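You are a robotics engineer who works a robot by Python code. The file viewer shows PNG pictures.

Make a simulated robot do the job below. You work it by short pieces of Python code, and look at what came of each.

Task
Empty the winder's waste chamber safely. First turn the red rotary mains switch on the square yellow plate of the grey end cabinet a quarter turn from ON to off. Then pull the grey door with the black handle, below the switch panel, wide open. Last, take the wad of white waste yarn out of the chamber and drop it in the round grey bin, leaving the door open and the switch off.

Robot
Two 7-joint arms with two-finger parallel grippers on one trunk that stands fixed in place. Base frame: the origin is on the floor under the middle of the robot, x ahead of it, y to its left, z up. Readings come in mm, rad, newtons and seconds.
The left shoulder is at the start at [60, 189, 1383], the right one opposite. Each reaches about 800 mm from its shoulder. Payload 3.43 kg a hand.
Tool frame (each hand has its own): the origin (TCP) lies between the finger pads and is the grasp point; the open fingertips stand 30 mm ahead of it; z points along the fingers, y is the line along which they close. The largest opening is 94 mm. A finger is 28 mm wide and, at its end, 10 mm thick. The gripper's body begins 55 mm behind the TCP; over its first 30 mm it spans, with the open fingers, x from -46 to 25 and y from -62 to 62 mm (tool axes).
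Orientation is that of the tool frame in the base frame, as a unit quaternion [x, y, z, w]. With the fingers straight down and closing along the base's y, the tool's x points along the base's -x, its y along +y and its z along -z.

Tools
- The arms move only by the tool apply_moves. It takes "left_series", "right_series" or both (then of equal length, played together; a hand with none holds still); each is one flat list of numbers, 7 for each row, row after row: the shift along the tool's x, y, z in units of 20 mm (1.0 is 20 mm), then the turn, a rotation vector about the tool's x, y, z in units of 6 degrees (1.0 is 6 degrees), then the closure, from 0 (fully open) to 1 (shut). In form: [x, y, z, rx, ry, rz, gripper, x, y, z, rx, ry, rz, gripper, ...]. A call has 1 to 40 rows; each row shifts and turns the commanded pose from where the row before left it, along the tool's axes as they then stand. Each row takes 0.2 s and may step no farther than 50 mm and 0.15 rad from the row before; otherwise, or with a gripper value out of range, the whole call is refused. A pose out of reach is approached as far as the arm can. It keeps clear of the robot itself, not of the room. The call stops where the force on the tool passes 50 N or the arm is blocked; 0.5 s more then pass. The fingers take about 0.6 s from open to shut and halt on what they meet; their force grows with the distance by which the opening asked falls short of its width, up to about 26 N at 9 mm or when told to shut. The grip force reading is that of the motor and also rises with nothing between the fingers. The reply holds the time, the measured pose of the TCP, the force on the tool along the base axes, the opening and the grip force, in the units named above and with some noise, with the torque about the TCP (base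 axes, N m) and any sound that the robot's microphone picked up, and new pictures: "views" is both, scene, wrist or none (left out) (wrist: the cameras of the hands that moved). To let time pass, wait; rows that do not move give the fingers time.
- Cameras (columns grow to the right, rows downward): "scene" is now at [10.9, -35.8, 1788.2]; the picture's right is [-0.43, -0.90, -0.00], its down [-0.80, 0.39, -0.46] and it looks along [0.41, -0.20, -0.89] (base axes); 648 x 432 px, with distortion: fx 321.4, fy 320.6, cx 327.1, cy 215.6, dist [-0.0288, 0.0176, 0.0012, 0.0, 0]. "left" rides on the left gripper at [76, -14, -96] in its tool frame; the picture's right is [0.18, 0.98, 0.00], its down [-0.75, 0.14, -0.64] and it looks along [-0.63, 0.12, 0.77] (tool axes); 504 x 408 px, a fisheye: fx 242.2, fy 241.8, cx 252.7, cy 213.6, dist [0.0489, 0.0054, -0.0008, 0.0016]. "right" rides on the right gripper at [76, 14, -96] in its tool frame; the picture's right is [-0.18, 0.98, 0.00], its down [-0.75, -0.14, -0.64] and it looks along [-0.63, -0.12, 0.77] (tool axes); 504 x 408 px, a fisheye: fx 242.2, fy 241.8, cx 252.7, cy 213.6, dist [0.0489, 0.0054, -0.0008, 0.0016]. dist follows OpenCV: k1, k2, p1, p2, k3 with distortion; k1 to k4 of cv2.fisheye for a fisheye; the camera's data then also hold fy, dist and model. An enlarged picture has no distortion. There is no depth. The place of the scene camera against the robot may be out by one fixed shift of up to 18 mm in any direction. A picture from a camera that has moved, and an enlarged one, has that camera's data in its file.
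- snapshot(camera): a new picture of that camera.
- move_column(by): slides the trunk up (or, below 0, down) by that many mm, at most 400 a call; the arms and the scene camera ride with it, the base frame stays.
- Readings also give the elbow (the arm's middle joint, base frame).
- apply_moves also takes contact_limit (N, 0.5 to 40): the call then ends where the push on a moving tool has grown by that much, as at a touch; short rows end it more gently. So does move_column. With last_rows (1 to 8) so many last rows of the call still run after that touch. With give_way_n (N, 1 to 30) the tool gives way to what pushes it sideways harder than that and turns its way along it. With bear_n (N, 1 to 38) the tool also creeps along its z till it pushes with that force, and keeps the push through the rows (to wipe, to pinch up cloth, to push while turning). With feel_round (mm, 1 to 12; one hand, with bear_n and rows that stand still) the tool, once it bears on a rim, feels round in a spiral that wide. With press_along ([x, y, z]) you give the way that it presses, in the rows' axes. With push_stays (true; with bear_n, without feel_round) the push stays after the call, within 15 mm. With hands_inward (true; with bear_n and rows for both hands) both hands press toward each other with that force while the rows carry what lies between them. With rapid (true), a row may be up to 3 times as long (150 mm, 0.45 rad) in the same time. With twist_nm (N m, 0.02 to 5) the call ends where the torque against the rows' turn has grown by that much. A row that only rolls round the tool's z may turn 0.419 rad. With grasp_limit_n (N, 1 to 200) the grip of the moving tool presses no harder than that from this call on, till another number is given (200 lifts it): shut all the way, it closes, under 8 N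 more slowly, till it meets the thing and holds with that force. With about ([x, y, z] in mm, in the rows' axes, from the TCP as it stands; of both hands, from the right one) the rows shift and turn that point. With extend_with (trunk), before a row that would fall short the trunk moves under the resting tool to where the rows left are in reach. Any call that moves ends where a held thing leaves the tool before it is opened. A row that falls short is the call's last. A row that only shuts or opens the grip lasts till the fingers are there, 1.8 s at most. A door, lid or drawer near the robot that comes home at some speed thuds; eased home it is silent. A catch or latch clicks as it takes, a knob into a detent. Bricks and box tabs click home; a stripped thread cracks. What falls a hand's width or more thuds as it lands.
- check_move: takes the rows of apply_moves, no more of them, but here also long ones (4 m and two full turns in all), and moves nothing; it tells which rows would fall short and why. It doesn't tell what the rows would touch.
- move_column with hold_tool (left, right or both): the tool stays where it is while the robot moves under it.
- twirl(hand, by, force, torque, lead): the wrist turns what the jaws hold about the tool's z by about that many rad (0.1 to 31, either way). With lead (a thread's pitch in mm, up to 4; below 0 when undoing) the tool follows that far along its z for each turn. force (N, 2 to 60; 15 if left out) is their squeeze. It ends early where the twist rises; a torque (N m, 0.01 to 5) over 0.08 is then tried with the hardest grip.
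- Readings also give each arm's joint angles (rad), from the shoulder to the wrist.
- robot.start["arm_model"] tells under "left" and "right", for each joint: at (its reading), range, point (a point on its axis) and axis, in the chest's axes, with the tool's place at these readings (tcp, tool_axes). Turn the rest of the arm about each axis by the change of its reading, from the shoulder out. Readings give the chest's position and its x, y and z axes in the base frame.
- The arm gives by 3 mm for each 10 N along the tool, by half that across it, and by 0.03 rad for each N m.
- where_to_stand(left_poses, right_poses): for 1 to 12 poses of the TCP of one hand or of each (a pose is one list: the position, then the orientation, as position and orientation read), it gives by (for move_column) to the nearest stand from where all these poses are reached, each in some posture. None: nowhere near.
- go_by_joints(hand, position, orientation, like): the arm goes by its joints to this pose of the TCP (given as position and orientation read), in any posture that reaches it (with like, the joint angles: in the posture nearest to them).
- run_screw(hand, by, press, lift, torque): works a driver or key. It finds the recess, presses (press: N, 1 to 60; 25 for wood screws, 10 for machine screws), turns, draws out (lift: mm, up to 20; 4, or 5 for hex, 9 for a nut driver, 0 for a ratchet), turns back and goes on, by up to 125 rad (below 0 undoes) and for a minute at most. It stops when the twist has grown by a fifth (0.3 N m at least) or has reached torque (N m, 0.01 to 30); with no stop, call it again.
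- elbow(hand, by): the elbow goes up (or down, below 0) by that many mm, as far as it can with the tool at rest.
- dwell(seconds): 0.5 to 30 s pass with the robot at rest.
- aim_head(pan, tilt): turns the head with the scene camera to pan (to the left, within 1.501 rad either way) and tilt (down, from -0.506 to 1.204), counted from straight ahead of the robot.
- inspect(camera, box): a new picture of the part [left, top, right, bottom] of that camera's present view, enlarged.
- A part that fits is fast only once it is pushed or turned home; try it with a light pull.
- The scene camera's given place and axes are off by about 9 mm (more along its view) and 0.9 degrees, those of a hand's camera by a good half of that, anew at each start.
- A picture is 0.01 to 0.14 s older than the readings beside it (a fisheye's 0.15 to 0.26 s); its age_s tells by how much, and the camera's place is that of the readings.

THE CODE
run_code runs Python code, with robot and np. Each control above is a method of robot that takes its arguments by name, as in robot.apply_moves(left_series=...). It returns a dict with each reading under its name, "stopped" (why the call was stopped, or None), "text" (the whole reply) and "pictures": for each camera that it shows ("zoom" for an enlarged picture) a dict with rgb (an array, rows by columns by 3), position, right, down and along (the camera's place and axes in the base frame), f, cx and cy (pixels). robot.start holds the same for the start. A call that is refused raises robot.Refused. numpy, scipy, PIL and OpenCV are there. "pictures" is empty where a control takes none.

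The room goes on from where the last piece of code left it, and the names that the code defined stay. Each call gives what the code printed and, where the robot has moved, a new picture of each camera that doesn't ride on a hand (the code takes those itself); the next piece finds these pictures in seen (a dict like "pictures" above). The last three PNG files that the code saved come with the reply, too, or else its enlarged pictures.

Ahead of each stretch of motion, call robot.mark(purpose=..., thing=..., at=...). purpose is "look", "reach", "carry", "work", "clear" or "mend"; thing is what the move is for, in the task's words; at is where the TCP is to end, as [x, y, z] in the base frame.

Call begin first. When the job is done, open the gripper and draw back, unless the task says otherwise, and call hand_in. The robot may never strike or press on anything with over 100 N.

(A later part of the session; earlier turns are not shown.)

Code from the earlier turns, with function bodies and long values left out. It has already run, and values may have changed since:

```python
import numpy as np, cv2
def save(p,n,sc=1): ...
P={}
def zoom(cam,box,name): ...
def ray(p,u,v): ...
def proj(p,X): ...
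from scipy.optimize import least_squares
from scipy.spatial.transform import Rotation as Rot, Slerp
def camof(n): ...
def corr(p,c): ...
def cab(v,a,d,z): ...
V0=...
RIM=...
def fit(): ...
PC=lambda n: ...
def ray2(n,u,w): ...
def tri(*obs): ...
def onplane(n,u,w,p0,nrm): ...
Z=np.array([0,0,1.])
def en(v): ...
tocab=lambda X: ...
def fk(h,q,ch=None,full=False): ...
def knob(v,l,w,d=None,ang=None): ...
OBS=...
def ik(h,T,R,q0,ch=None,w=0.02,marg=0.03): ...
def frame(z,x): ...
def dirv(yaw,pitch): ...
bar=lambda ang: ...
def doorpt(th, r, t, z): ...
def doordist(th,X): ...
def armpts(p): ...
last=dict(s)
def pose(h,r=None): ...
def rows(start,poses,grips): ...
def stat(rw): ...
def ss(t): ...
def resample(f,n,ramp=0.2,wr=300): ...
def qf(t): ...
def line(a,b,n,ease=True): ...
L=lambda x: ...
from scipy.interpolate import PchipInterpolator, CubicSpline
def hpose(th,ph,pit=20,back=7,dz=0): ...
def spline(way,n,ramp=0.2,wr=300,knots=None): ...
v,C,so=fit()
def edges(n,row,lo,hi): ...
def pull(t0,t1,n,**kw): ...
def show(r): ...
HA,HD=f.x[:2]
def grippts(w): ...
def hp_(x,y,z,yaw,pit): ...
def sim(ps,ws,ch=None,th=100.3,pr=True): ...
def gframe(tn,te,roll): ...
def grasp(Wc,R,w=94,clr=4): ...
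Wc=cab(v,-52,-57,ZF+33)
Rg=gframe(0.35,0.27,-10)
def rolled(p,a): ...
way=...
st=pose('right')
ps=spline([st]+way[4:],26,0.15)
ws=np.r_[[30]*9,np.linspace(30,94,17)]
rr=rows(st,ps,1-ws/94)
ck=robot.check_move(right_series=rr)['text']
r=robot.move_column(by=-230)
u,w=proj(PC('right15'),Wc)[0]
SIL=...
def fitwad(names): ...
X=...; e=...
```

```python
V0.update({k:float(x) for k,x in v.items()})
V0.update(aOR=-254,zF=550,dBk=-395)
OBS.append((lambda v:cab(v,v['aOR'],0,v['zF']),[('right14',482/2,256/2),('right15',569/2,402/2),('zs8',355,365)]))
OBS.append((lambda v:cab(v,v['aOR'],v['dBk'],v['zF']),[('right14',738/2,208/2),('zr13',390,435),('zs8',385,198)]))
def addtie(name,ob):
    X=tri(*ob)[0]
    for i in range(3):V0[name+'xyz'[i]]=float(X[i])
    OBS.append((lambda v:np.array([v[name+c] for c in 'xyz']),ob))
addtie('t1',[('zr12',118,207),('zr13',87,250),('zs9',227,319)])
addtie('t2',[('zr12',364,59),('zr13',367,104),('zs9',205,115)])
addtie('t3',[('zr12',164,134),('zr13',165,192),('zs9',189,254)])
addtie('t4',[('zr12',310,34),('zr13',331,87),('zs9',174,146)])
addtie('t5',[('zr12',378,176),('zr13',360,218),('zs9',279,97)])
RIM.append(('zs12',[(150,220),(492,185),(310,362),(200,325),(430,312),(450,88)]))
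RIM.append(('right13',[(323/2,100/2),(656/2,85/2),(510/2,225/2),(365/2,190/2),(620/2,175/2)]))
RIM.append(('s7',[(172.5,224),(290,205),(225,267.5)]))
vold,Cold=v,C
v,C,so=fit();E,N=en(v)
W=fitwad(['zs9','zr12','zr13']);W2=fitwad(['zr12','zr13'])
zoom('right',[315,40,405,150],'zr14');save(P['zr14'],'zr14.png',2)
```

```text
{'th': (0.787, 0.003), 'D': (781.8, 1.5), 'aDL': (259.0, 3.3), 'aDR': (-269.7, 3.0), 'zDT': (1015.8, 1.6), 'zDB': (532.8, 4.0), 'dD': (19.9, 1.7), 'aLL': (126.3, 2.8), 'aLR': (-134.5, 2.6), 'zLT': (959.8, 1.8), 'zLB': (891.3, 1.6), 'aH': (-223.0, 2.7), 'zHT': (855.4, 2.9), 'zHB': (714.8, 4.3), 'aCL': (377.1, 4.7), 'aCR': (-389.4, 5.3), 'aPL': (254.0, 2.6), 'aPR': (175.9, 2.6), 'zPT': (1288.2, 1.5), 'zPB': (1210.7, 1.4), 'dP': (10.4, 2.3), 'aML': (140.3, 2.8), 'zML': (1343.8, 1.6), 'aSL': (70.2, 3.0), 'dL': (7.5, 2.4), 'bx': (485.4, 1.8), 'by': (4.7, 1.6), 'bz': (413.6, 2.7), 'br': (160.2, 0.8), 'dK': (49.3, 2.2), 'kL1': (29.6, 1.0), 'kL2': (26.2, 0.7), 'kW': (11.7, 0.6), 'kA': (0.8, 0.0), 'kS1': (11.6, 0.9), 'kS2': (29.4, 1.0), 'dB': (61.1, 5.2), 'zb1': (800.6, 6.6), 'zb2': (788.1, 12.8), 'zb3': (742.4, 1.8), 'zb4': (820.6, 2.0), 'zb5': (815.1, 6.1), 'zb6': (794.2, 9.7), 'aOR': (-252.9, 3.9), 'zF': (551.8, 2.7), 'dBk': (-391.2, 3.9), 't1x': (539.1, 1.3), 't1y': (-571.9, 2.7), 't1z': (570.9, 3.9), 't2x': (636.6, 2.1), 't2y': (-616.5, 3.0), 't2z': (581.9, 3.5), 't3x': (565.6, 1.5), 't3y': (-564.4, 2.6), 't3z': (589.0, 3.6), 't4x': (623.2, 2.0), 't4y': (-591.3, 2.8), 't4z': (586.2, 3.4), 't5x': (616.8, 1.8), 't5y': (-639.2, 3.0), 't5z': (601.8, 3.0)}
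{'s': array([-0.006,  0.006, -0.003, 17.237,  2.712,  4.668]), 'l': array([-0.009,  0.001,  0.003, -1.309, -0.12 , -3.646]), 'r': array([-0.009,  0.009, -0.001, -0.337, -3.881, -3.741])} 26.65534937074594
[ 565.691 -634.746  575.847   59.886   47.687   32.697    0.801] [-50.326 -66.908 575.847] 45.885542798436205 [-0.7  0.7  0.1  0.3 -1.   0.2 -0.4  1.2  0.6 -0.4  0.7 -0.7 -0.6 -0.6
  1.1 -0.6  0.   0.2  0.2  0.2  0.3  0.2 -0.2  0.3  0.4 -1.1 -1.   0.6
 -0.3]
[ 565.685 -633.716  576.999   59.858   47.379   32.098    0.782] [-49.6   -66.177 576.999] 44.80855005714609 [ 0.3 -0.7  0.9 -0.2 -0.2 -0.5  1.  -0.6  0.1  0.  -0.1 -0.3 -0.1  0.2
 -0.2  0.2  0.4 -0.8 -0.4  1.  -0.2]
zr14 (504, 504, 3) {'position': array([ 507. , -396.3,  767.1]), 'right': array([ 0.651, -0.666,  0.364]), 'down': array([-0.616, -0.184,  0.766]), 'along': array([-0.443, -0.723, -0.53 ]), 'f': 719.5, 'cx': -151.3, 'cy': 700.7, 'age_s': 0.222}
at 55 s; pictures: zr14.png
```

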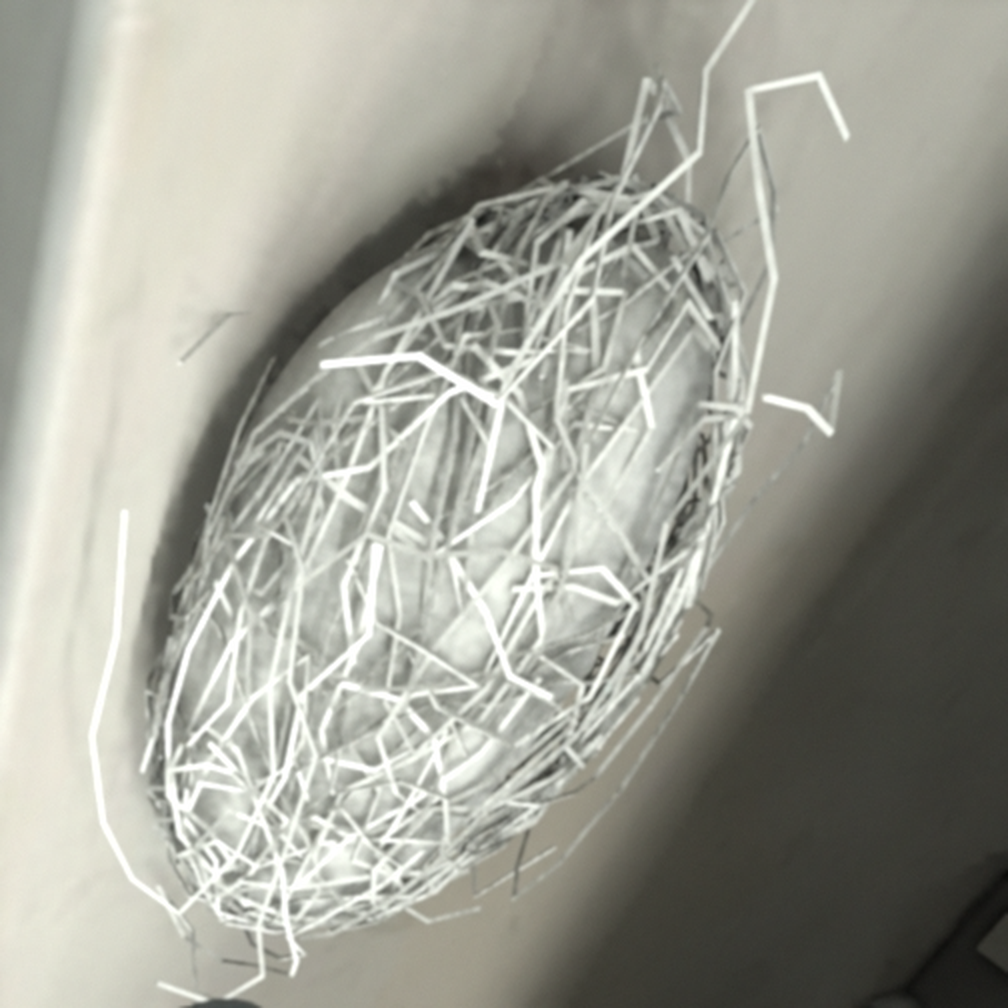

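```python
ZF=550;Wc=np.array([565.7,-634.4,577.]);Wa=np.stack([55*E,43*N,28*Z])
st=pose('right')
for te,roll in [(0.15,-5),(0.2,-8)]:
  for tn in (0.33,0.35,0.37,0.39):
    R=gframe(tn,te,roll);T,k=grasp(Wc,R,94,1)
    q,e=ik('right',T,R,[0.7,1.4,-0.2,0.6,2.7,-1.1,-1.4],last['chest position'],marg=0)
    ps=[(T-70*R[:,2],R),(T-35*R[:,2],R),(T-15*R[:,2],R),(T,R)]
    print(tn,te,roll,'k',round(k,1),'w',round(2*np.linalg.norm(Wa@R[:,1]),1),'yz',R[2,1].round(2),q.round(2),round(e,1),robot.check_move(right_series=rows(st,ps,0))['text'][:150])
```

```text
0.33 0.15 -5 k 23.5 w 83.6 yz 0.32 [ 0.64  1.53 -0.21  0.49  2.86 -1.   -1.38] 11.7 right hand would fall short: row 1, 2, 3, 4 (row 1: joint 5 at its end (1 is at the shoulder); short by 17.0 mm and 0.017 rad; no clear posture reache
0.35 0.15 -5 k 24.7 w 83.3 yz 0.34 [ 0.65  1.51 -0.21  0.53  2.86 -0.97 -1.37] 8.6 right hand would fall short: row 1, 2, 3, 4 (row 1: joint 5 at its end (1 is at the shoulder); short by 10.0 mm and 0.017 rad; no clear posture reache
0.37 0.15 -5 k 25.9 w 82.9 yz 0.36 [ 0.65  1.48 -0.21  0.59  2.86 -0.92 -1.36] 5.7 right hand would fall short: row 2, 3, 4 (row 2: joint 5 at its end (1 is at the shoulder); short by 19.0 mm and 0.0 rad; another posture of the arm r
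0.39 0.15 -5 k 27.1 w 82.5 yz 0.38 [ 0.65  1.46 -0.21  0.66  2.86 -0.88 -1.35] 2.9 right hand would fall short: row 4 (row 4: joint 5 at its end (1 is at the shoulder); short by 16.0 mm and 0.0 rad; another posture of the arm reaches
0.33 0.2 -8 k 23.5 w 84.1 yz 0.31 [ 0.64  1.6  -0.21  0.35  2.86 -1.09 -1.45] 8.1 right hand would fall short: row 3, 4 (row 3: joint 5 at its end (1 is at the shoulder); short by 10.0 mm and 0.0 rad; no clear posture reaches the la
0.35 0.2 -8 k 24.7 w 83.8 yz 0.33 [ 0.64  1.6  -0.21  0.34  2.86 -1.08 -1.44] 4.5 right hand would fall short: row 4 (row 4: joint 5 at its end (1 is at the shoulder); short by 8.0 mm and 0.0 rad; no clear posture reaches the last p
0.37 0.2 -8 k 26.0 w 83.5 yz 0.35 [ 0.64  1.6  -0.21  0.34  2.85 -1.07 -1.43] 1.0 every row is in reach
0.39 0.2 -8 k 27.2 w 83.1 yz 0.37 [ 0.64  1.48 -0.18  0.55  2.82 -0.94 -1.38] 0.0 every row is in reach
at 55 s; pictures: scene
```

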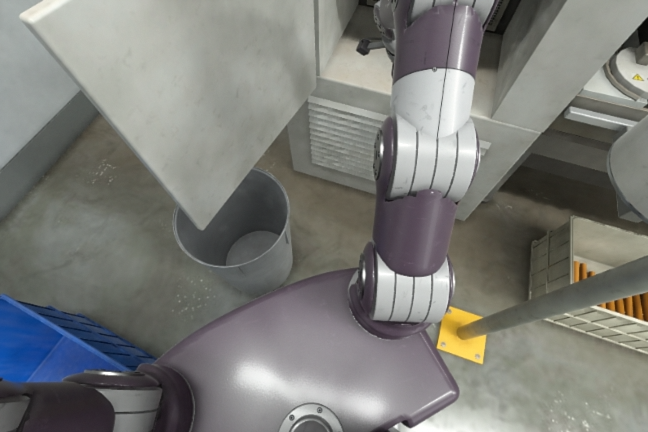

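```python
Rg=gframe(0.38,0.21,-9);Tg,k=grasp(Wc,Rg,94,1);print(Tg,k)
st=pose('right');pre=(Tg-50*Rg[:,2],Rg)
mid=line(st,pre,3,False)[1];mid=(mid[0]+Z*14,mid[1])
ps=spline([st,mid,pre],8,0.3);rr=rows(st,ps,0);print(stat(rr))
robot.mark(purpose='reach',thing='wad of white waste yarn',at=L(Tg))
r=robot.apply_moves(right_series=rr);show(r);print(pre[0])
P['right16']=robot.snapshot(camera='right')['pictures']['right'];save(P['right16'],'right16.png',2)
zoom('right',[120,20,390,260],'zr15');save(P['zr15'],'zr15.png',2)
```

```text
[ 562.498 -623.36   600.85 ] 26.475745898797626
(8, np.float64(29.7), np.float64(0.013))
t: 56.7
right_position: [554.9, -602.4, 644.8]
right_orientation: [0.879, 0.423, -0.04, 0.218]
right_ft_force: [0.8, 0.0, 0.0]
right_moment: [0.06, 0.0, -0.02]
right_gripper_width: 94.0
right_grip_force: 0.0
right_joint angles: [0.609, 1.292, -0.223, 0.86, 2.779, -0.892, -1.321]
right_elbow: [312.2, -364.1, 892.1]
right joints allow a turn about the tool's z of: [4.189, -1.571]
trunk travel left (down, up): [-375.0, 615.0]
chest position: [0.4, -0.4, 802.2]
chest axes: [[1.0, 0.0, -0.0014], [0.0, 1.0, 0.0005], [0.0014, -0.0005, 1.0]]
head pan, tilt: [-0.45, 1.094]
[ 556.451 -602.511  645.892]
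zr15 (504, 504, 3) {'position': array([ 604.8, -516.2,  716.4]), 'right': array([ 0.627, -0.672,  0.392]), 'down': array([-0.664, -0.199,  0.72 ]), 'along': array([-0.406, -0.713, -0.572]), 'f': 327.7, 'cx': 246.5, 'cy': 398.4, 'age_s': 0.229}
at 57 s; pictures: scene, right16.png, zr15.png
```

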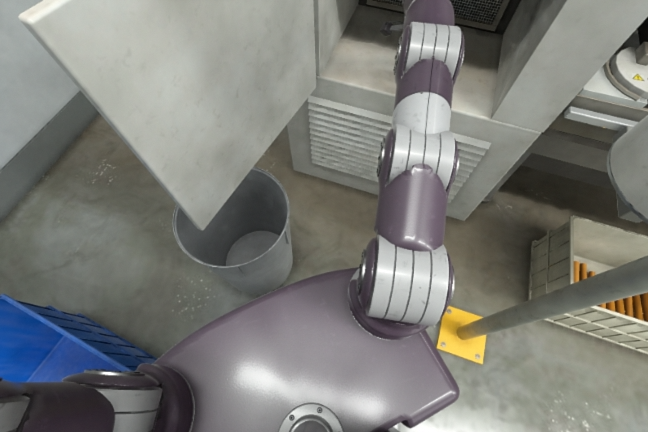

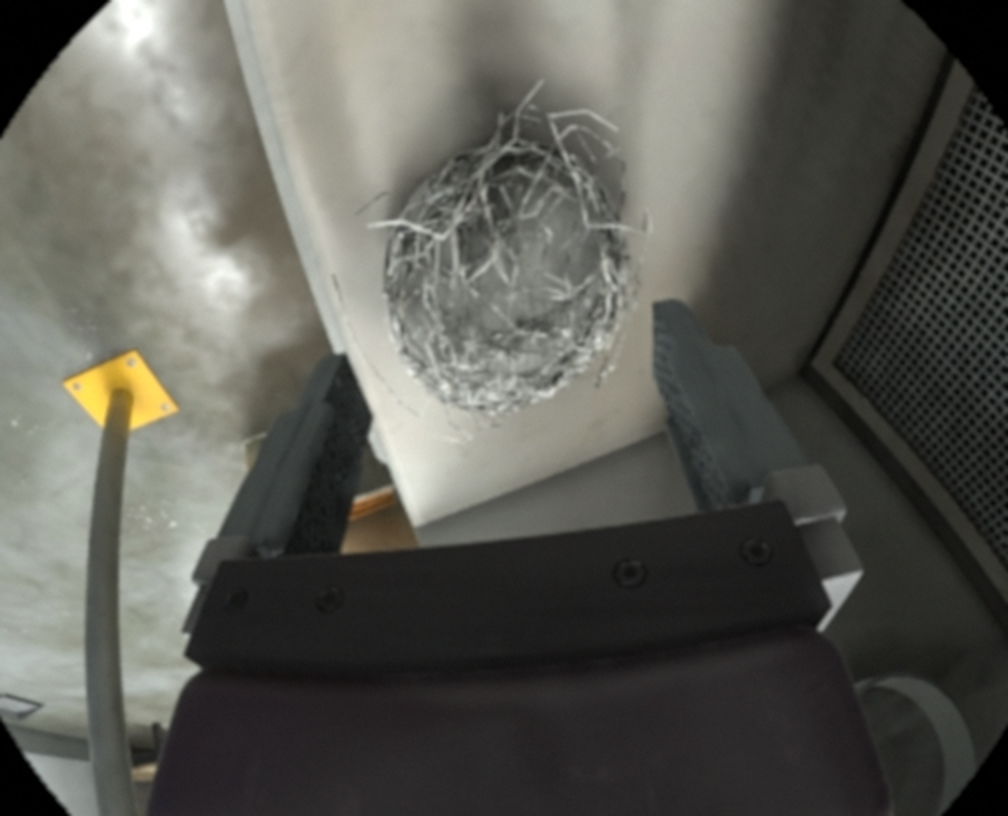

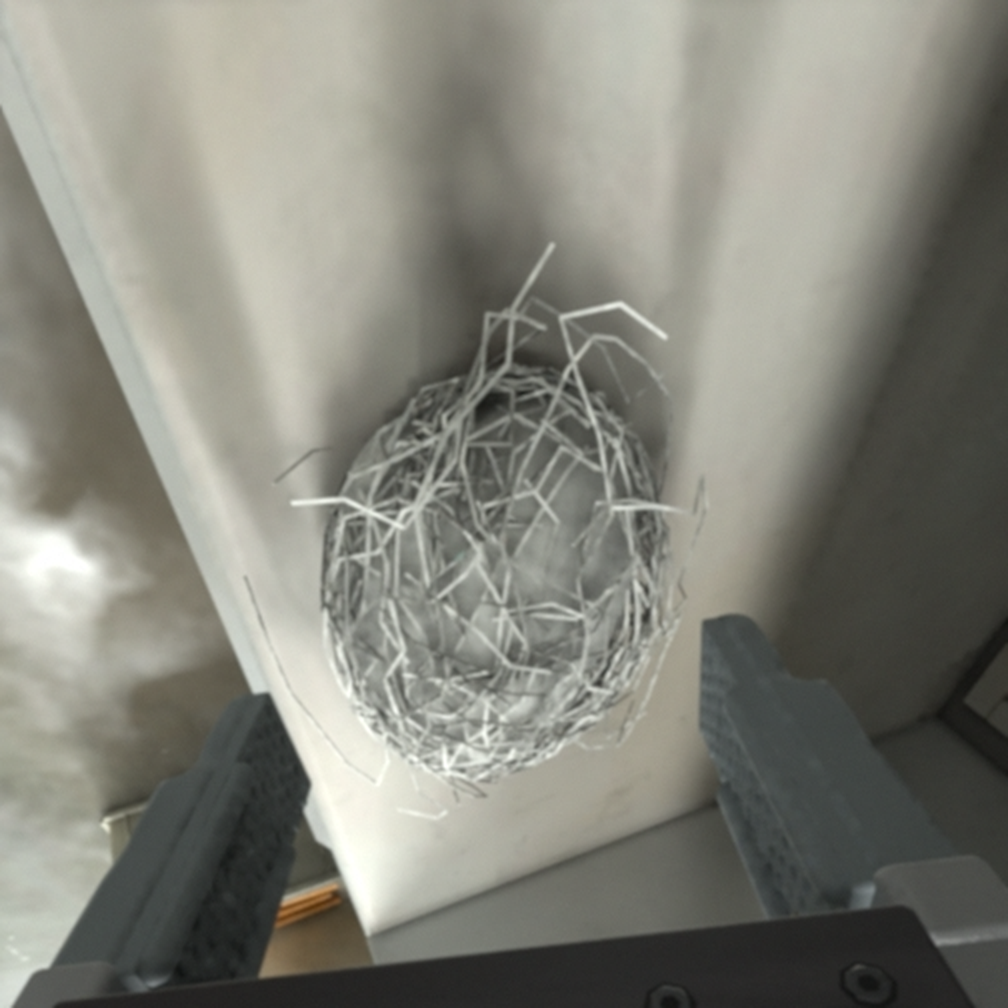

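```python
SIL['zr15']=[(u/2,w/2) for u,w in [(525,366),(600,400),(655,480),(668,570),(640,670),(565,745),(480,780),(400,750),(345,680),(322,580),(345,480),(420,392)]]
W=fitwad(['zs9','zr12','zr13','zr15']);W2=fitwad(['zr12','zr13','zr15'])
T,R=pose('right');print('wad in tool',R.T@(W2[:3]-T))
for u,w in [(270,693),(238,698),(310,775),(702,622),(742,615),(700,720)]:
    print(R.T@(onplane('zr15',u/2,w/2,T+30*R[:,2],R[:,2])-T))
X,e=tri(('right14',482/2,256/2),('right15',569/2,402/2),('zr15',368/2,937/2));print(tocab(X),e)
```

```text
[ 567.629 -637.669  572.534   60.329   48.393   33.804    0.782] [-51.029 -70.344 572.534] 44.80147399893569 [-0.4  0.2 -0.7 -0.2 -1.1 -0.6 -1.1  1.3  0.3 -1.7 -1.1 -2.1 -0.9 -0.2
  2.   0.5  1.   0.7 -0.5 -0.5 -0.3  0.1  0.3  1.4  1.2 -1.  -1.4 -0.1
 -1.   0.7  0.9  1.6  2.3  2.2 -0.9  0.3 -1.5 -1.6 -0.3  0.3  0.5]
[ 567.658 -637.804  572.566   60.561   48.385   33.81     0.768] [-51.104 -70.46  572.566] 43.98559371639288 [ 0.2 -1.9 -1.3 -2.1 -1.1 -0.4  1.9  0.6  1.2  0.8 -0.7 -0.7 -0.5  0.
  0.2  1.2  1.  -1.  -1.3  0.1 -1.   0.5  0.6  1.3  2.1  2.1 -1.   0.1
 -1.6 -1.6 -0.1  0.5  0.6]
wad in tool [ 0.851  3.862 81.353]
[ 15.118 -44.736  30.   ]
[ 15.218 -52.195  30.   ]
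[ -8.481 -44.372  30.   ]
[14.65  48.764 30.   ]
[14.705 56.759 30.   ]
[-9.82  48.877 30.   ]
[-256.79    -2.029  547.6  ] [0.5, 1.6, 1.1]
at 57 s; pictures: none, as the robot has not moved
```

```python
st=pose('right');T,R=st
Rg=gframe(0.39,0.21,-9);tip=T+R@np.array([-1.5,2.0,88]);Tg=tip-30*Rg[:,2]
ps=line(st,(Tg,Rg),12,False);rr=rows(st,ps,0);ck=robot.check_move(right_series=rr)['text'];print(Tg,ck)
if 'every row' in ck:
    r=robot.apply_moves(right_series=rr,contact_limit=3);show(r)
    P['right17']=robot.snapshot(camera='right')['pictures']['right'];save(P['right17'],'right17.png',2)
    T,R=pose('right');print([(T+R@np.array([x,y,30])).round(1) for x in (-12,12) for y in (-55,47)])
```

```text
[ 561.656 -628.54   593.416] every row is in reach
t: 59.7
right_position: [560.7, -624.7, 600.3]
right_orientation: [0.877, 0.425, -0.035, 0.221]
right_ft_force: [-0.8, 0.4, 0.9]
right_moment: [0.04, 0.05, 0.01]
right_gripper_width: 94.1
right_grip_force: 0.2
right_joint angles: [0.637, 1.497, -0.234, 0.593, 2.812, -0.935, -1.389]
right_elbow: [318.5, -376.7, 832.1]
right joints allow a turn about the tool's z of: [4.363, -1.571]
trunk travel left (down, up): [-375.0, 615.0]
chest position: [0.3, -0.3, 802.2]
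chest axes: [[1.0, 0.0, -0.0012], [0.0, 1.0, 0.0003], [0.0012, -0.0003, 1.0]]
head pan, tilt: [-0.45, 1.094]
stopped in row 12 (right hand): the force on the tool changed by as much as was asked; the commanded pose now lies on the row's line, as far along as the tool got
[array([ 515. , -616.2,  556.6]), array([ 592.6, -671.4,  593.1]), array([ 530.3, -598.7,  550.6]), array([ 607.9, -653.9,  587.1])]
at 60 s; pictures: scene, right17.png
```

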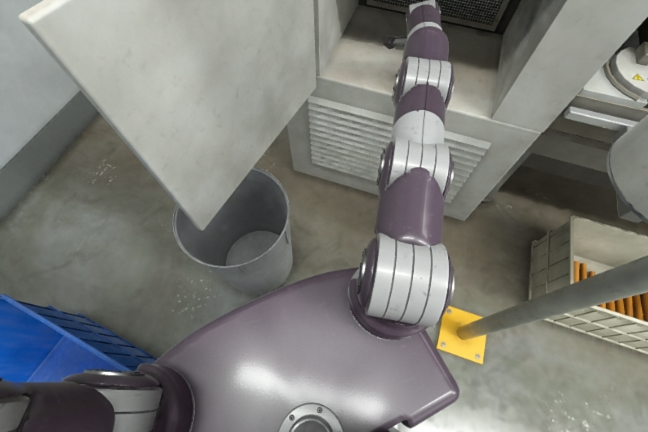

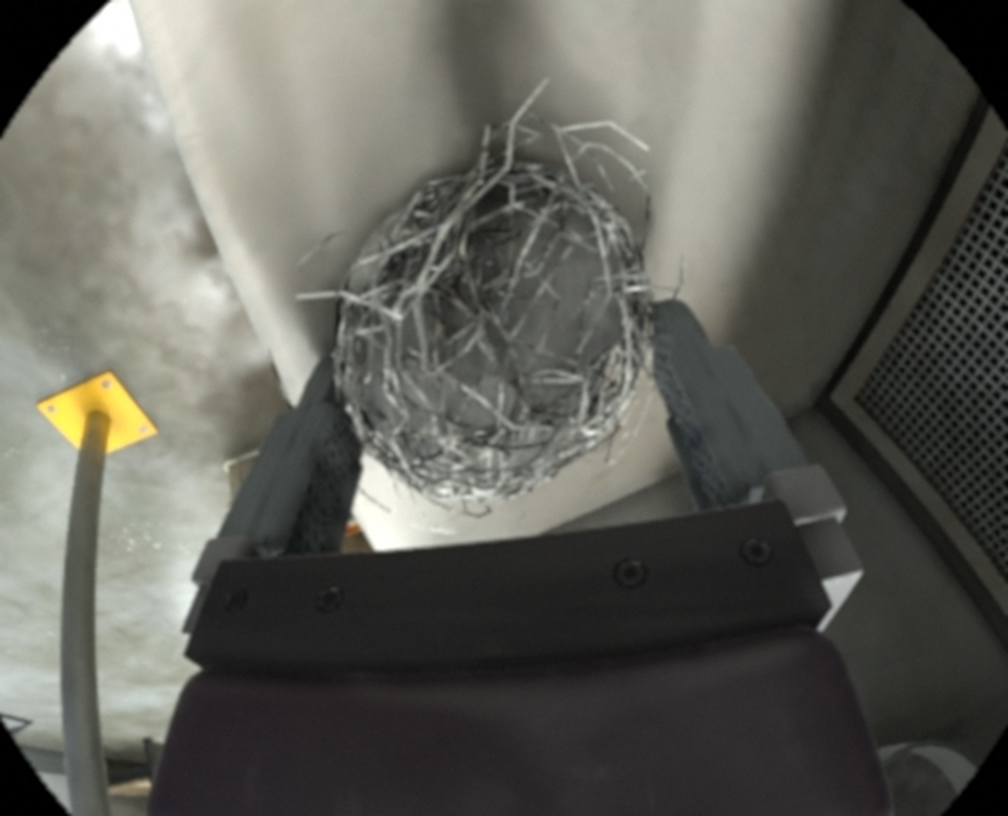

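```python
r=robot.apply_moves(right_series=[0,0,0,0,0,0,1]*4,grasp_limit_n=12);show(r)
P['right18']=robot.snapshot(camera='right')['pictures']['right'];save(P['right18'],'right18.png',2)
```

```text
t: 65.2
right_position: [561.4, -625.4, 600.6]
right_orientation: [0.876, 0.424, -0.034, 0.227]
right_ft_force: [-1.1, -0.2, 1.1]
right_mean force: [-0.07, -0.06, 0.64]
right_moment: [0.0, -0.03, -0.01]
right_gripper_width: 28.0
right_grip_force: 8.2
right_joint angles: [0.635, 1.487, -0.23, 0.613, 2.803, -0.918, -1.375]
right_elbow: [317.5, -377.8, 829.0]
right joints allow a turn about the tool's z of: [4.363, -1.571]
trunk travel left (down, up): [-375.0, 615.0]
chest position: [0.3, -0.3, 802.2]
chest axes: [[1.0, 0.0, -0.0012], [0.0, 1.0, 0.0003], [0.0012, -0.0003, 1.0]]
head pan, tilt: [-0.45, 1.094]
at 65 s; pictures: scene, right18.png
```

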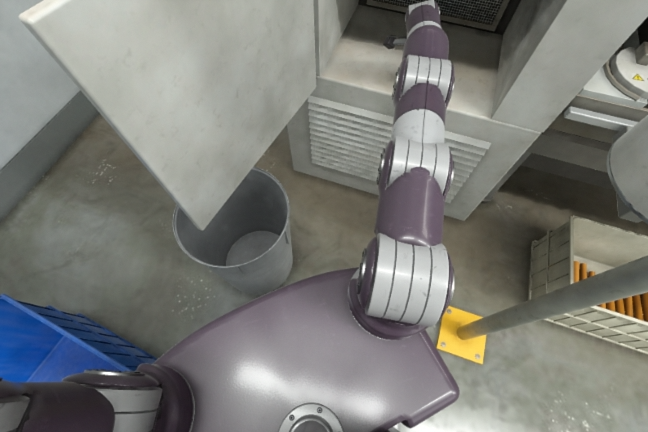

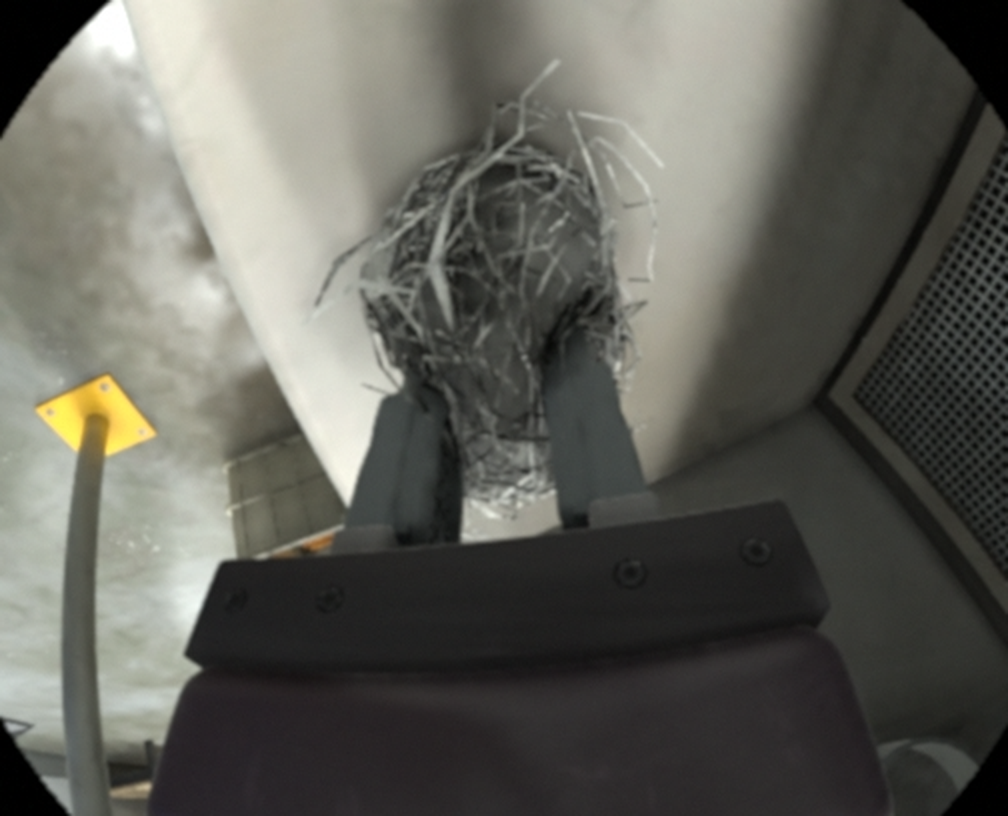

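```python
hb=cab(vold,HA,HD,0);HA,HD=tocab(hb)[:2];print(HA,HD)
BC=np.array([v['bx'],v['by'],v['bz']])
st=pose('right');up=(st[0]-45*st[1][:,2],st[1])
robot.mark(purpose='carry',thing='wad of white waste yarn',at=[440.,-15.,465.])
r=robot.apply_moves(right_series=rows(st,line(st,up,5),1));show(r)
P['right19']=robot.snapshot(camera='right')['pictures']['right'];save(P['right19'],'right19.png',2)
print('door corner',onplane('s7',203,230,[0,0,v['zDB']],Z),onplane('zs12',250,265,[0,0,v['zDB']],Z),doorpt(100.3,HA-v['aDR'],0,0))
def bindist(X):
    X=np.atleast_2d(X);rho=np.linalg.norm(X[:,:2]-BC[:2],axis=1);return np.hypot(np.maximum(np.abs(rho-157)-4,0),np.maximum(X[:,2]-BC[2],0))
def handpts(w):
    a=np.linspace(0,2*np.pi,12,endpoint=False)
    return np.vstack([grippts(w)]+[np.c_[45*np.cos(a),45*np.sin(a),0*a+z] for z in (-120,-150,-180,-205)])
for yaw,pit,roll in [(35,60,0),(10,60,0),(10,60,20),(-10,60,0),(-10,60,20),(10,52,15)]:
    R=rolled(hp_(0,0,0,yaw,pit),roll)[1];best=None
    for dx in range(-100,10,5):
        for dy in range(-70,70,5):
            Wd=BC+[dx,dy,30];T=Wd-22*R[:,2];G=T+handpts(94)@R.T
            if doordist(100.3,G).min()>24 and bindist(G).min()>24 and (best is None or np.hypot(dx,dy)<best[0]):best=(np.hypot(dx,dy),T)
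    q,e=ik('right',best[1],R,[-0.5,1,0.3,1.6,2.2,-0.1,-1.4],last['chest position'])
    print(yaw,pit,roll,best,'xyaw',np.degrees(np.arctan2(R[1,0],R[0,0])).round(),R[2,1].round(2),q.round(2),round(e,1))
```

```text
258.2085179362579 27.530826267298153
t: 67.0
right_position: [555.5, -607.4, 641.5]
right_orientation: [0.877, 0.423, -0.036, 0.225]
right_ft_force: [0.0, -0.4, 0.3]
right_moment: [-0.01, 0.0, -0.02]
right_gripper_width: 23.3
right_grip_force: 10.2
right_joint angles: [0.614, 1.286, -0.202, 0.859, 2.773, -0.86, -1.321]
right_elbow: [315.5, -364.9, 893.7]
right joints allow a turn about the tool's z of: [4.189, -1.571]
trunk travel left (down, up): [-375.0, 615.0]
chest position: [0.4, -0.4, 802.2]
chest axes: [[1.0, 0.0, -0.0014], [0.0, 1.0, 0.0004], [0.0014, -0.0004, 1.0]]
head pan, tilt: [-0.45, 1.094]
door corner [396.696  71.    532.813] [396.086  72.354 532.813] [392.687  68.227   0.   ]
35 60 0 (np.float64(67.08203932499369), array([416.381, -31.597, 462.617])) xyaw -145.0 0.0 [-0.34  0.31  1.4   1.23  2.72  0.33 -2.97] 0.0
10 60 0 (np.float64(76.32168761236873), array([409.559, -37.198, 462.617])) xyaw -170.0 -0.0 [-0.49  0.53  1.01  1.58  0.33 -0.5  -0.01] 0.0
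10 60 20 (np.float64(87.32124598286491), array([394.559, -32.198, 462.617])) xyaw 167.0 0.17 [-0.53  0.57  0.94  1.67  0.34 -0.56  0.37] 0.0
Traceback (most recent call last):
  File "code45", line 19, in <module>
    q,e=ik('right',best[1],R,[-0.5,1,0.3,1.6,2.2,-0.1,-1.4],last['chest position'])
                   ~~~~^^^
TypeError: 'NoneType' object is not subscriptable
at 67 s; pictures: scene, right19.png
```

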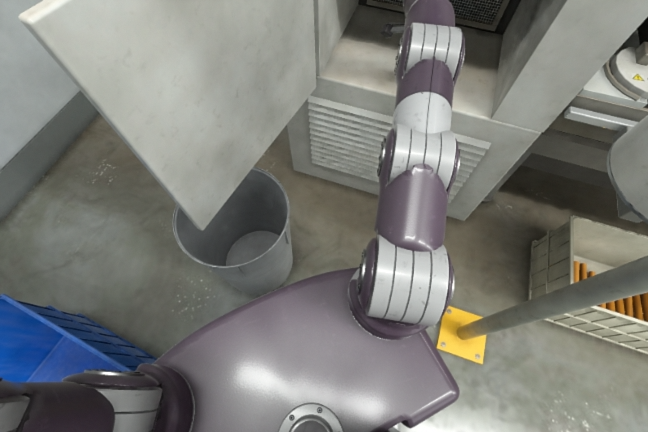

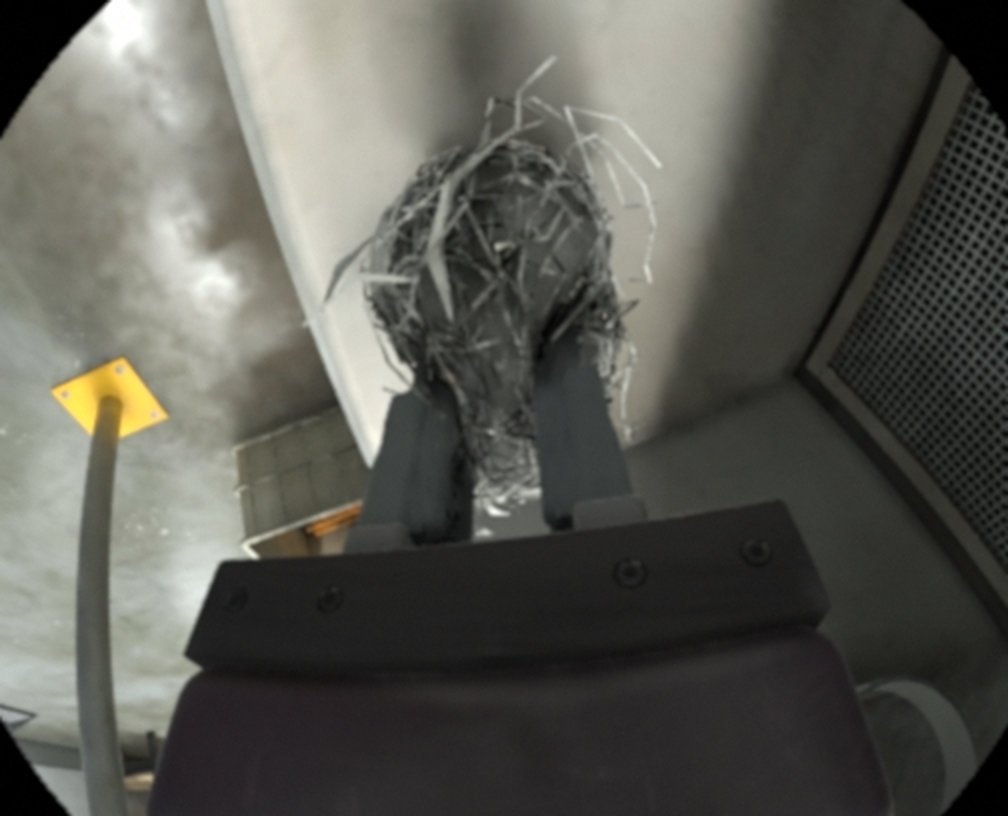

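```python
TD=100.8
HP=handpts(94)
for yaw,pit,roll in [(35,55,20),(35,55,40),(45,52,30),(50,55,50),(35,55,90),(35,45,30),(35,55,130),(35,50,180),(35,40,180),(35,45,160)]:
    R=rolled(hp_(0,0,0,yaw,pit),roll)[1];best=None
    for dx,dy in sorted([(a,b) for a in range(-110,10,5) for b in range(-80,30,5)],key=lambda t:np.hypot(*t)):
        Wd=BC+[dx,dy,30];T=Wd-22*R[:,2];G=T+HP@R.T
        if doordist(TD,G).min()>24 and bindist(G).min()>22:best=(np.hypot(dx,dy).round(),T.round());break
    if best is None:print(yaw,pit,roll,None);continue
    q,e=ik('right',best[1],R,[-0.3,0.6,0.9,1.6,2.4,0.4,-2.0+(roll>100)*1.5],last['chest position'],w=0.1)
    p=fk('right',q,last['chest position'],True)[2]
    print(yaw,pit,roll,best,'xyaw',np.degrees(np.arctan2(R[1,0],R[0,0])).round(),R[2,1].round(2),q.round(2),round(e,1),doordist(TD,armpts(p)).min().round())
```

```text
35 55 20 (np.float64(60.0), array([430., -43., 462.])) xyaw -169.0 0.2 [-0.27  0.53  1.08  1.48  2.78  0.57 -2.76] 0.0 114.0
35 55 40 (np.float64(67.0), array([415., -33., 462.])) xyaw 169.0 0.37 [-0.32  0.46  1.19  1.44  2.83  0.56 -2.42] 0.0 121.0
45 52 30 (np.float64(56.0), array([426., -30., 461.])) xyaw -171.0 0.31 [-0.24  0.56  1.08  1.46  2.57  0.63 -2.58] 0.0 114.0
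50 55 50 (np.float64(65.0), array([422., -40., 462.])) xyaw 175.0 0.44 [-0.2   0.59  0.98  1.52  2.43  0.58 -2.22] 0.0 116.0
35 55 90 None
35 45 30 (np.float64(43.0), array([438., -29., 459.])) xyaw 176.0 0.35 [-0.28  0.62  1.09  1.46  2.82  0.82 -2.63] 0.0 117.0
35 55 130 (np.float64(85.0), array([435., -78., 462.])) xyaw 90.0 0.44 [-0.15  0.55  1.04  1.52  2.66  0.59 -0.85] 0.0 130.0
35 50 180 (np.float64(71.0), array([419., -48., 460.])) xyaw 35.0 0.0 [-0.25  0.61  1.01  1.6   2.81  0.78 -0.04] 0.0 135.0
35 40 180 (np.float64(46.0), array([437., -35., 458.])) xyaw 35.0 0.0 [-0.25  0.62  1.19  1.4   2.79  0.93 -0.03] 0.0 130.0
35 45 160 (np.float64(63.0), array([418., -34., 459.])) xyaw 62.0 0.24 [-0.29  0.53  1.23  1.44  2.83  0.84 -0.37] 0.0 137.0
at 67 s; pictures: none, as the robot has not moved
```

```python
Rd=rolled(hp_(0,0,0,42,45),180)[1];Td=np.array([427.,-40,460])
st=pose('right');sl=Slerp([0,1],Rot.from_matrix([st[1],Rd]))
way=[st,(np.array([478.,-480,655]),sl(0.12).as_matrix()),(np.array([405.,-290,610]),sl(0.55).as_matrix()),(np.array([385.,-120,525]),sl(0.93).as_matrix()),(Td,Rd)]
ps=spline(way,24,0.2)
q=np.array(last['right_joint angles']);ch=last['chest position'];HPc=handpts(30)
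for T,R in ps:
    q,e=ik('right',T,R,q,ch,marg=0,w=0.1);p=fk('right',q,ch,True)[2];G=T+HPc@R.T;Wd=T+22*R[:,2]
    print(T.round(),q.round(2),round(e,1),'arm',doordist(TD,armpts(p)).min().round(),'door',doordist(TD,G).min().round(),'bin',bindist(G).min().round(),'wad-rim',bindist(Wd).round())
print(np.linalg.norm((Wd-BC)[:2]))
rr=rows(st,ps,1);print(stat(rr),robot.check_move(right_series=rr)['text'])
```

```text
[ 553. -604.  642.] [ 0.61  1.27 -0.2   0.88  2.77 -0.85 -1.32] 0.0 arm 226.0 door 150.0 bin 445.0 wad-rim [506.]
[ 547. -594.  644.] [ 0.61  1.2  -0.17  0.99  2.76 -0.8  -1.28] 0.0 arm 225.0 door 147.0 bin 438.0 wad-rim [497.]
[ 535. -578.  647.] [ 0.6   1.1  -0.14  1.14  2.74 -0.73 -1.23] 0.0 arm 226.0 door 140.0 bin 427.0 wad-rim [483.]
[ 520. -554.  651.] [ 0.59  0.99 -0.1   1.3   2.72 -0.65 -1.18] 0.0 arm 229.0 door 135.0 bin 413.0 wad-rim [462.]
[ 502. -524.  653.] [ 0.57  0.86 -0.06  1.48  2.71 -0.56 -1.12] 0.0 arm 233.0 door 135.0 bin 396.0 wad-rim [436.]
[ 484. -492.  655.] [ 0.55  0.75 -0.02  1.63  2.72 -0.49 -1.08] 0.0 arm 236.0 door 135.0 bin 376.0 wad-rim [408.]
[ 468. -459.  654.] [ 0.52  0.67  0.01  1.76  2.76 -0.42 -1.07] 0.0 arm 239.0 door 135.0 bin 351.0 wad-rim [379.]
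[ 454. -428.  650.] [ 0.51  0.6   0.04  1.87  2.85 -0.35 -1.11] 0.0 arm 241.0 door 134.0 bin 324.0 wad-rim [352.]
[ 440. -399.  644.] [ 0.47  0.68 -0.21  2.13  2.86 -0.24 -1.06] 6.7 arm 240.0 door 134.0 bin 297.0 wad-rim [325.]
[ 429. -371.  636.] [ 0.44  0.66 -0.21  2.25  2.86 -0.14 -1.  ] 14.6 arm 239.0 door 134.0 bin 272.0 wad-rim [299.]
[ 419. -343.  628.] [ 0.4   0.65 -0.21  2.35  2.86 -0.02 -0.93] 22.0 arm 237.0 door 133.0 bin 247.0 wad-rim [273.]
[ 410. -314.  618.] [ 0.45  0.66 -0.21  2.38  1.46  0.19  0.44] 0.1 arm 246.0 door 131.0 bin 223.0 wad-rim [247.]
[ 404. -285.  608.] [ 0.41  0.63 -0.12  2.41  1.86  0.26  0.09] 0.0 arm 243.0 door 127.0 bin 199.0 wad-rim [221.]
[ 399. -255.  597.] [ 0.38  0.63 -0.05  2.43  2.1   0.36 -0.11] 0.0 arm 239.0 door 122.0 bin 178.0 wad-rim [196.]
[ 394. -227.  585.] [ 0.34  0.65  0.01  2.45  2.24  0.48 -0.22] 0.0 arm 234.0 door 118.0 bin 156.0 wad-rim [172.]
[ 391. -199.  571.] [ 0.29  0.69  0.07  2.46  2.34  0.62 -0.29] 0.0 arm 230.0 door 113.0 bin 133.0 wad-rim [149.]
[ 387. -170.  555.] [ 0.23  0.75  0.13  2.45  2.42  0.76 -0.32] 0.0 arm 223.0 door 108.0 bin 111.0 wad-rim [127.]
[ 385. -141.  538.] [ 0.15  0.83  0.18  2.42  2.5   0.9  -0.34] 0.0 arm 214.0 door 96.0 bin 91.0 wad-rim [107.]
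[ 386. -110.  518.] [ 0.05  0.74  0.5   2.2   2.55  0.96 -0.28] 0.0 arm 200.0 door 82.0 bin 73.0 wad-rim [90.]
[397. -83. 498.] [-0.05  0.7   0.7   1.99  2.6   0.96 -0.2 ] 0.0 arm 178.0 door 66.0 bin 63.0 wad-rim [81.]
[409. -64. 481.] [-0.12  0.75  0.72  1.89  2.63  0.96 -0.16] 0.0 arm 159.0 door 46.0 bin 66.0 wad-rim [84.]
[419. -50. 470.] [-0.16  0.81  0.71  1.83  2.66  0.95 -0.13] 0.0 arm 144.0 door 32.0 bin 63.0 wad-rim [92.]
[425. -43. 462.] [-0.19  0.84  0.7   1.79  2.67  0.95 -0.12] 0.0 arm 135.0 door 23.0 bin 55.0 wad-rim [98.]
[427. -40. 460.] [-0.19  0.85  0.7   1.78  2.68  0.94 -0.11] 0.0 arm 132.0 door 20.0 bin 53.0 wad-rim [100.]
58.050310823576766
(24, np.float64(37.3), np.float64(0.08)) right hand would fall short: row 9, 10, 11, 12, 13, 14, 15, 16, 17, 18 (row 9: joint 5 at its end (1 is at the shoulder); short by 24.0 mm and 0.052 rad; another posture of the arm reaches the last pose; with extend_with the robot looks for a place from which the rows are in reach)
at 67 s; pictures: scene
```

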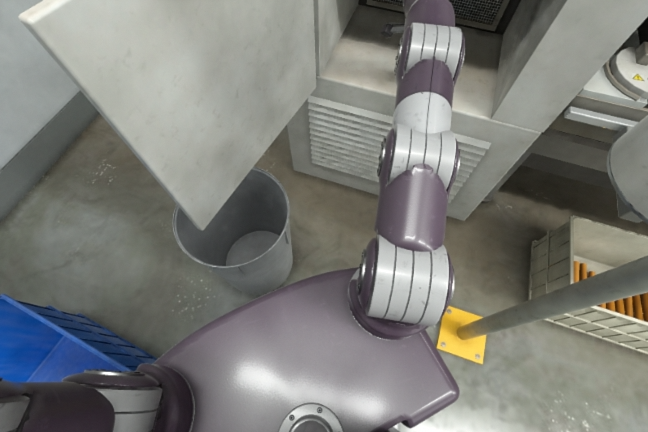

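```python
Rd=rolled(hp_(0,0,0,42,47),180)[1];Td=np.array([423.,-43,458])
q0=np.array(last['right_joint angles']);qd,e=ik('right',Td,Rd,[-0.2,0.85,0.7,1.78,2.68,0.9,-0.1],ch,w=0.1);print(qd,e)
off=st[0]-fk('right',q0,ch)[0]
qm=np.array([[0.56,0.72,0.05,1.62,2.66,-0.40,-1.05],[0.22,0.62,0.35,2.05,2.63,0.35,-0.55]])
fq=PchipInterpolator([0,0.33,0.68,1],np.vstack([q0,qm,qd]))
f=lambda t:(fk('right',fq(t),ch)[0]+off*(1-t),fk('right',fq(t),ch)[1])
tr=resample(f,24,0.2);ps=[f(t) for t in tr]
for t,(T,R) in zip(tr,ps):
    p=fk('right',fq(t),ch,True)[2];G=T+HPc@R.T;Wd=T+22*R[:,2]
    print(T.round(),tocab(Wd).round(),fq(t).round(2),'door',doordist(TD,G).min().round(),'bin',bindist(G).min().round(),'wad-rim',bindist(Wd).round(),'wad-door',doordist(TD,Wd).round())
print(np.linalg.norm((Wd-BC)[:2]))
rr=rows(st,ps,1);print(stat(rr),robot.check_move(right_series=rr)['text'])
```

```text
[-0.195  0.837  0.698  1.784  2.681  0.906 -0.113] 0.0001305358840338657
[ 553. -606.  645.] [-43. -47. 625.] [ 0.61  1.26 -0.2   0.89  2.77 -0.85 -1.32] door 152.0 bin 447.0 wad-rim [509.] wad-door [286.]
[ 547. -601.  654.] [-44. -39. 634.] [ 0.61  1.2  -0.17  0.96  2.76 -0.82 -1.3 ] door 151.0 bin 448.0 wad-rim [508.] wad-door [285.]
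[ 537. -591.  667.] [-44. -24. 648.] [ 0.61  1.09 -0.14  1.09  2.73 -0.76 -1.27] door 148.0 bin 447.0 wad-rim [504.] wad-door [281.]
[ 522. -571.  680.] [-40.  -0. 660.] [ 0.6   0.95 -0.09  1.26  2.71 -0.67 -1.22] door 144.0 bin 440.0 wad-rim [492.] wad-door [273.]
[ 506. -541.  679.] [-30.  32. 659.] [ 0.58  0.81 -0.03  1.44  2.68 -0.55 -1.14] door 142.0 bin 420.0 wad-rim [465.] wad-door [261.]
[ 492. -512.  662.] [-18.  62. 643.] [ 0.57  0.74  0.03  1.58  2.66 -0.44 -1.08] door 142.0 bin 392.0 wad-rim [430.] wad-door [251.]
[ 482. -486.  640.] [ -6.  88. 620.] [ 0.55  0.71  0.07  1.67  2.66 -0.35 -1.02] door 139.0 bin 361.0 wad-rim [395.] wad-door [243.]
[ 476. -457.  620.] [ 12. 113. 600.] [ 0.52  0.69  0.11  1.74  2.65 -0.26 -0.96] door 132.0 bin 330.0 wad-rim [359.] wad-door [231.]
[ 472. -427.  603.] [ 31. 139. 583.] [ 0.49  0.67  0.14  1.81  2.65 -0.17 -0.91] door 122.0 bin 295.0 wad-rim [323.] wad-door [216.]
[ 467. -395.  589.] [ 52. 164. 568.] [ 0.45  0.66  0.17  1.87  2.64 -0.09 -0.85] door 112.0 bin 260.0 wad-rim [288.] wad-door [201.]
[ 463. -363.  577.] [ 73. 190. 556.] [ 0.41  0.64  0.21  1.93  2.64  0.   -0.79] door 103.0 bin 225.0 wad-rim [254.] wad-door [185.]
[ 459. -331.  566.] [ 94. 216. 546.] [ 0.36  0.63  0.24  1.98  2.63  0.09 -0.73] door 93.0 bin 193.0 wad-rim [221.] wad-door [169.]
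[ 455. -299.  558.] [115. 242. 537.] [ 0.32  0.63  0.28  2.01  2.63  0.18 -0.67] door 84.0 bin 162.0 wad-rim [190.] wad-door [153.]
[ 452. -267.  550.] [137. 267. 530.] [ 0.26  0.62  0.31  2.04  2.63  0.27 -0.61] door 75.0 bin 136.0 wad-rim [161.] wad-door [136.]
[ 452. -236.  544.] [161. 289. 525.] [ 0.21  0.62  0.36  2.05  2.63  0.37 -0.54] door 65.0 bin 114.0 wad-rim [136.] wad-door [118.]
[ 452. -205.  536.] [184. 312. 517.] [ 0.15  0.63  0.41  2.04  2.63  0.46 -0.47] door 56.0 bin 94.0 wad-rim [114.] wad-door [100.]
[ 450. -175.  526.] [204. 335. 507.] [ 0.1   0.65  0.45  2.03  2.64  0.54 -0.41] door 48.0 bin 76.0 wad-rim [95.] wad-door [87.]
[ 446. -145.  514.] [224. 360. 495.] [ 0.04  0.68  0.51  2.    2.64  0.63 -0.34] door 40.0 bin 65.0 wad-rim [82.] wad-door [78.]
[ 440. -116.  500.] [241. 385. 482.] [-0.02  0.71  0.56  1.96  2.65  0.71 -0.28] door 34.0 bin 58.0 wad-rim [76.] wad-door [76.]
[435. -89. 485.] [257. 409. 468.] [-0.08  0.75  0.61  1.9   2.66  0.78 -0.22] door 29.0 bin 58.0 wad-rim [80.] wad-door [79.]
[430. -69. 473.] [269. 427. 457.] [-0.13  0.79  0.65  1.86  2.67  0.84 -0.17] door 25.0 bin 64.0 wad-rim [86.] wad-door [85.]
[426. -55. 465.] [277. 441. 448.] [-0.17  0.81  0.68  1.82  2.68  0.88 -0.14] door 22.0 bin 61.0 wad-rim [91.] wad-door [90.]
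[424. -46. 460.] [282. 448. 444.] [-0.19  0.83  0.69  1.79  2.68  0.9  -0.12] door 21.0 bin 55.0 wad-rim [93.] wad-door [94.]
[423. -43. 458.] [283. 451. 442.] [-0.2   0.84  0.7   1.78  2.68  0.91 -0.11] door 20.0 bin 53.0 wad-rim [94.] wad-door [95.]
63.599595257536926
(24, np.float64(36.0), np.float64(0.075)) every row is in reach
at 67 s; pictures: scene
```

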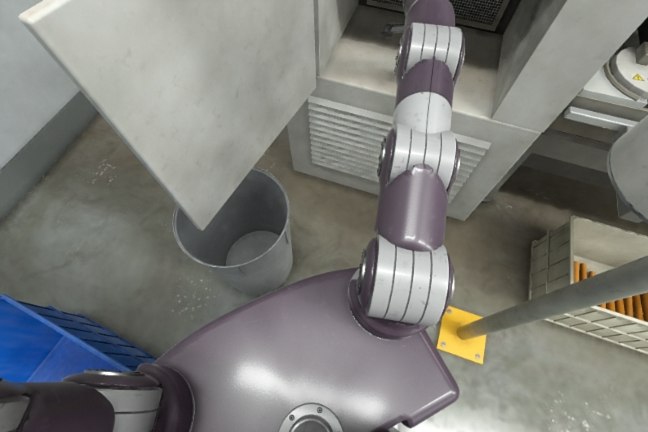

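```python
robot.mark(purpose='carry',thing='wad of white waste yarn',at=L(Td))
r=robot.apply_moves(right_series=rr);show(r)
P['right20']=robot.snapshot(camera='right')['pictures']['right'];save(P['right20'],'right20.png',2)
zoom('scene',[150,130,370,290],'zs13')
```

```text
t: 72.7
right_position: [419.6, -41.9, 458.1]
right_orientation: [0.868, 0.334, 0.345, -0.131]
right_ft_force: [0.6, -0.8, 0.1]
right_moment: [0.02, -0.02, -0.01]
right_gripper_width: 22.2
right_grip_force: 10.6
right_joint angles: [-0.202, 0.688, 0.941, 1.628, 2.665, 0.855, -0.082]
right_elbow: [313.0, -137.0, 880.8]
right joints allow a turn about the tool's z of: [3.142, -3.142]
trunk travel left (down, up): [-375.0, 615.0]
chest position: [1.0, 0.5, 802.0]
chest axes: [[1.0, 0.0, -0.001], [0.0, 1.0, -0.0009], [0.001, 0.0009, 1.0]]
head pan, tilt: [-0.45, 1.094]
zs13 (436, 648, 3) {'position': array([  11.1,  -32.7, 1207.7]), 'right': array([-0.435, -0.9  ,  0.001]), 'down': array([-0.801,  0.386, -0.458]), 'along': array([ 0.412, -0.2  , -0.889]), 'f': 866.9, 'cx': 506.9, 'cy': 233.9, 'age_s': 0.047}
at 73 s; pictures: scene, right20.png, zs13.png
```

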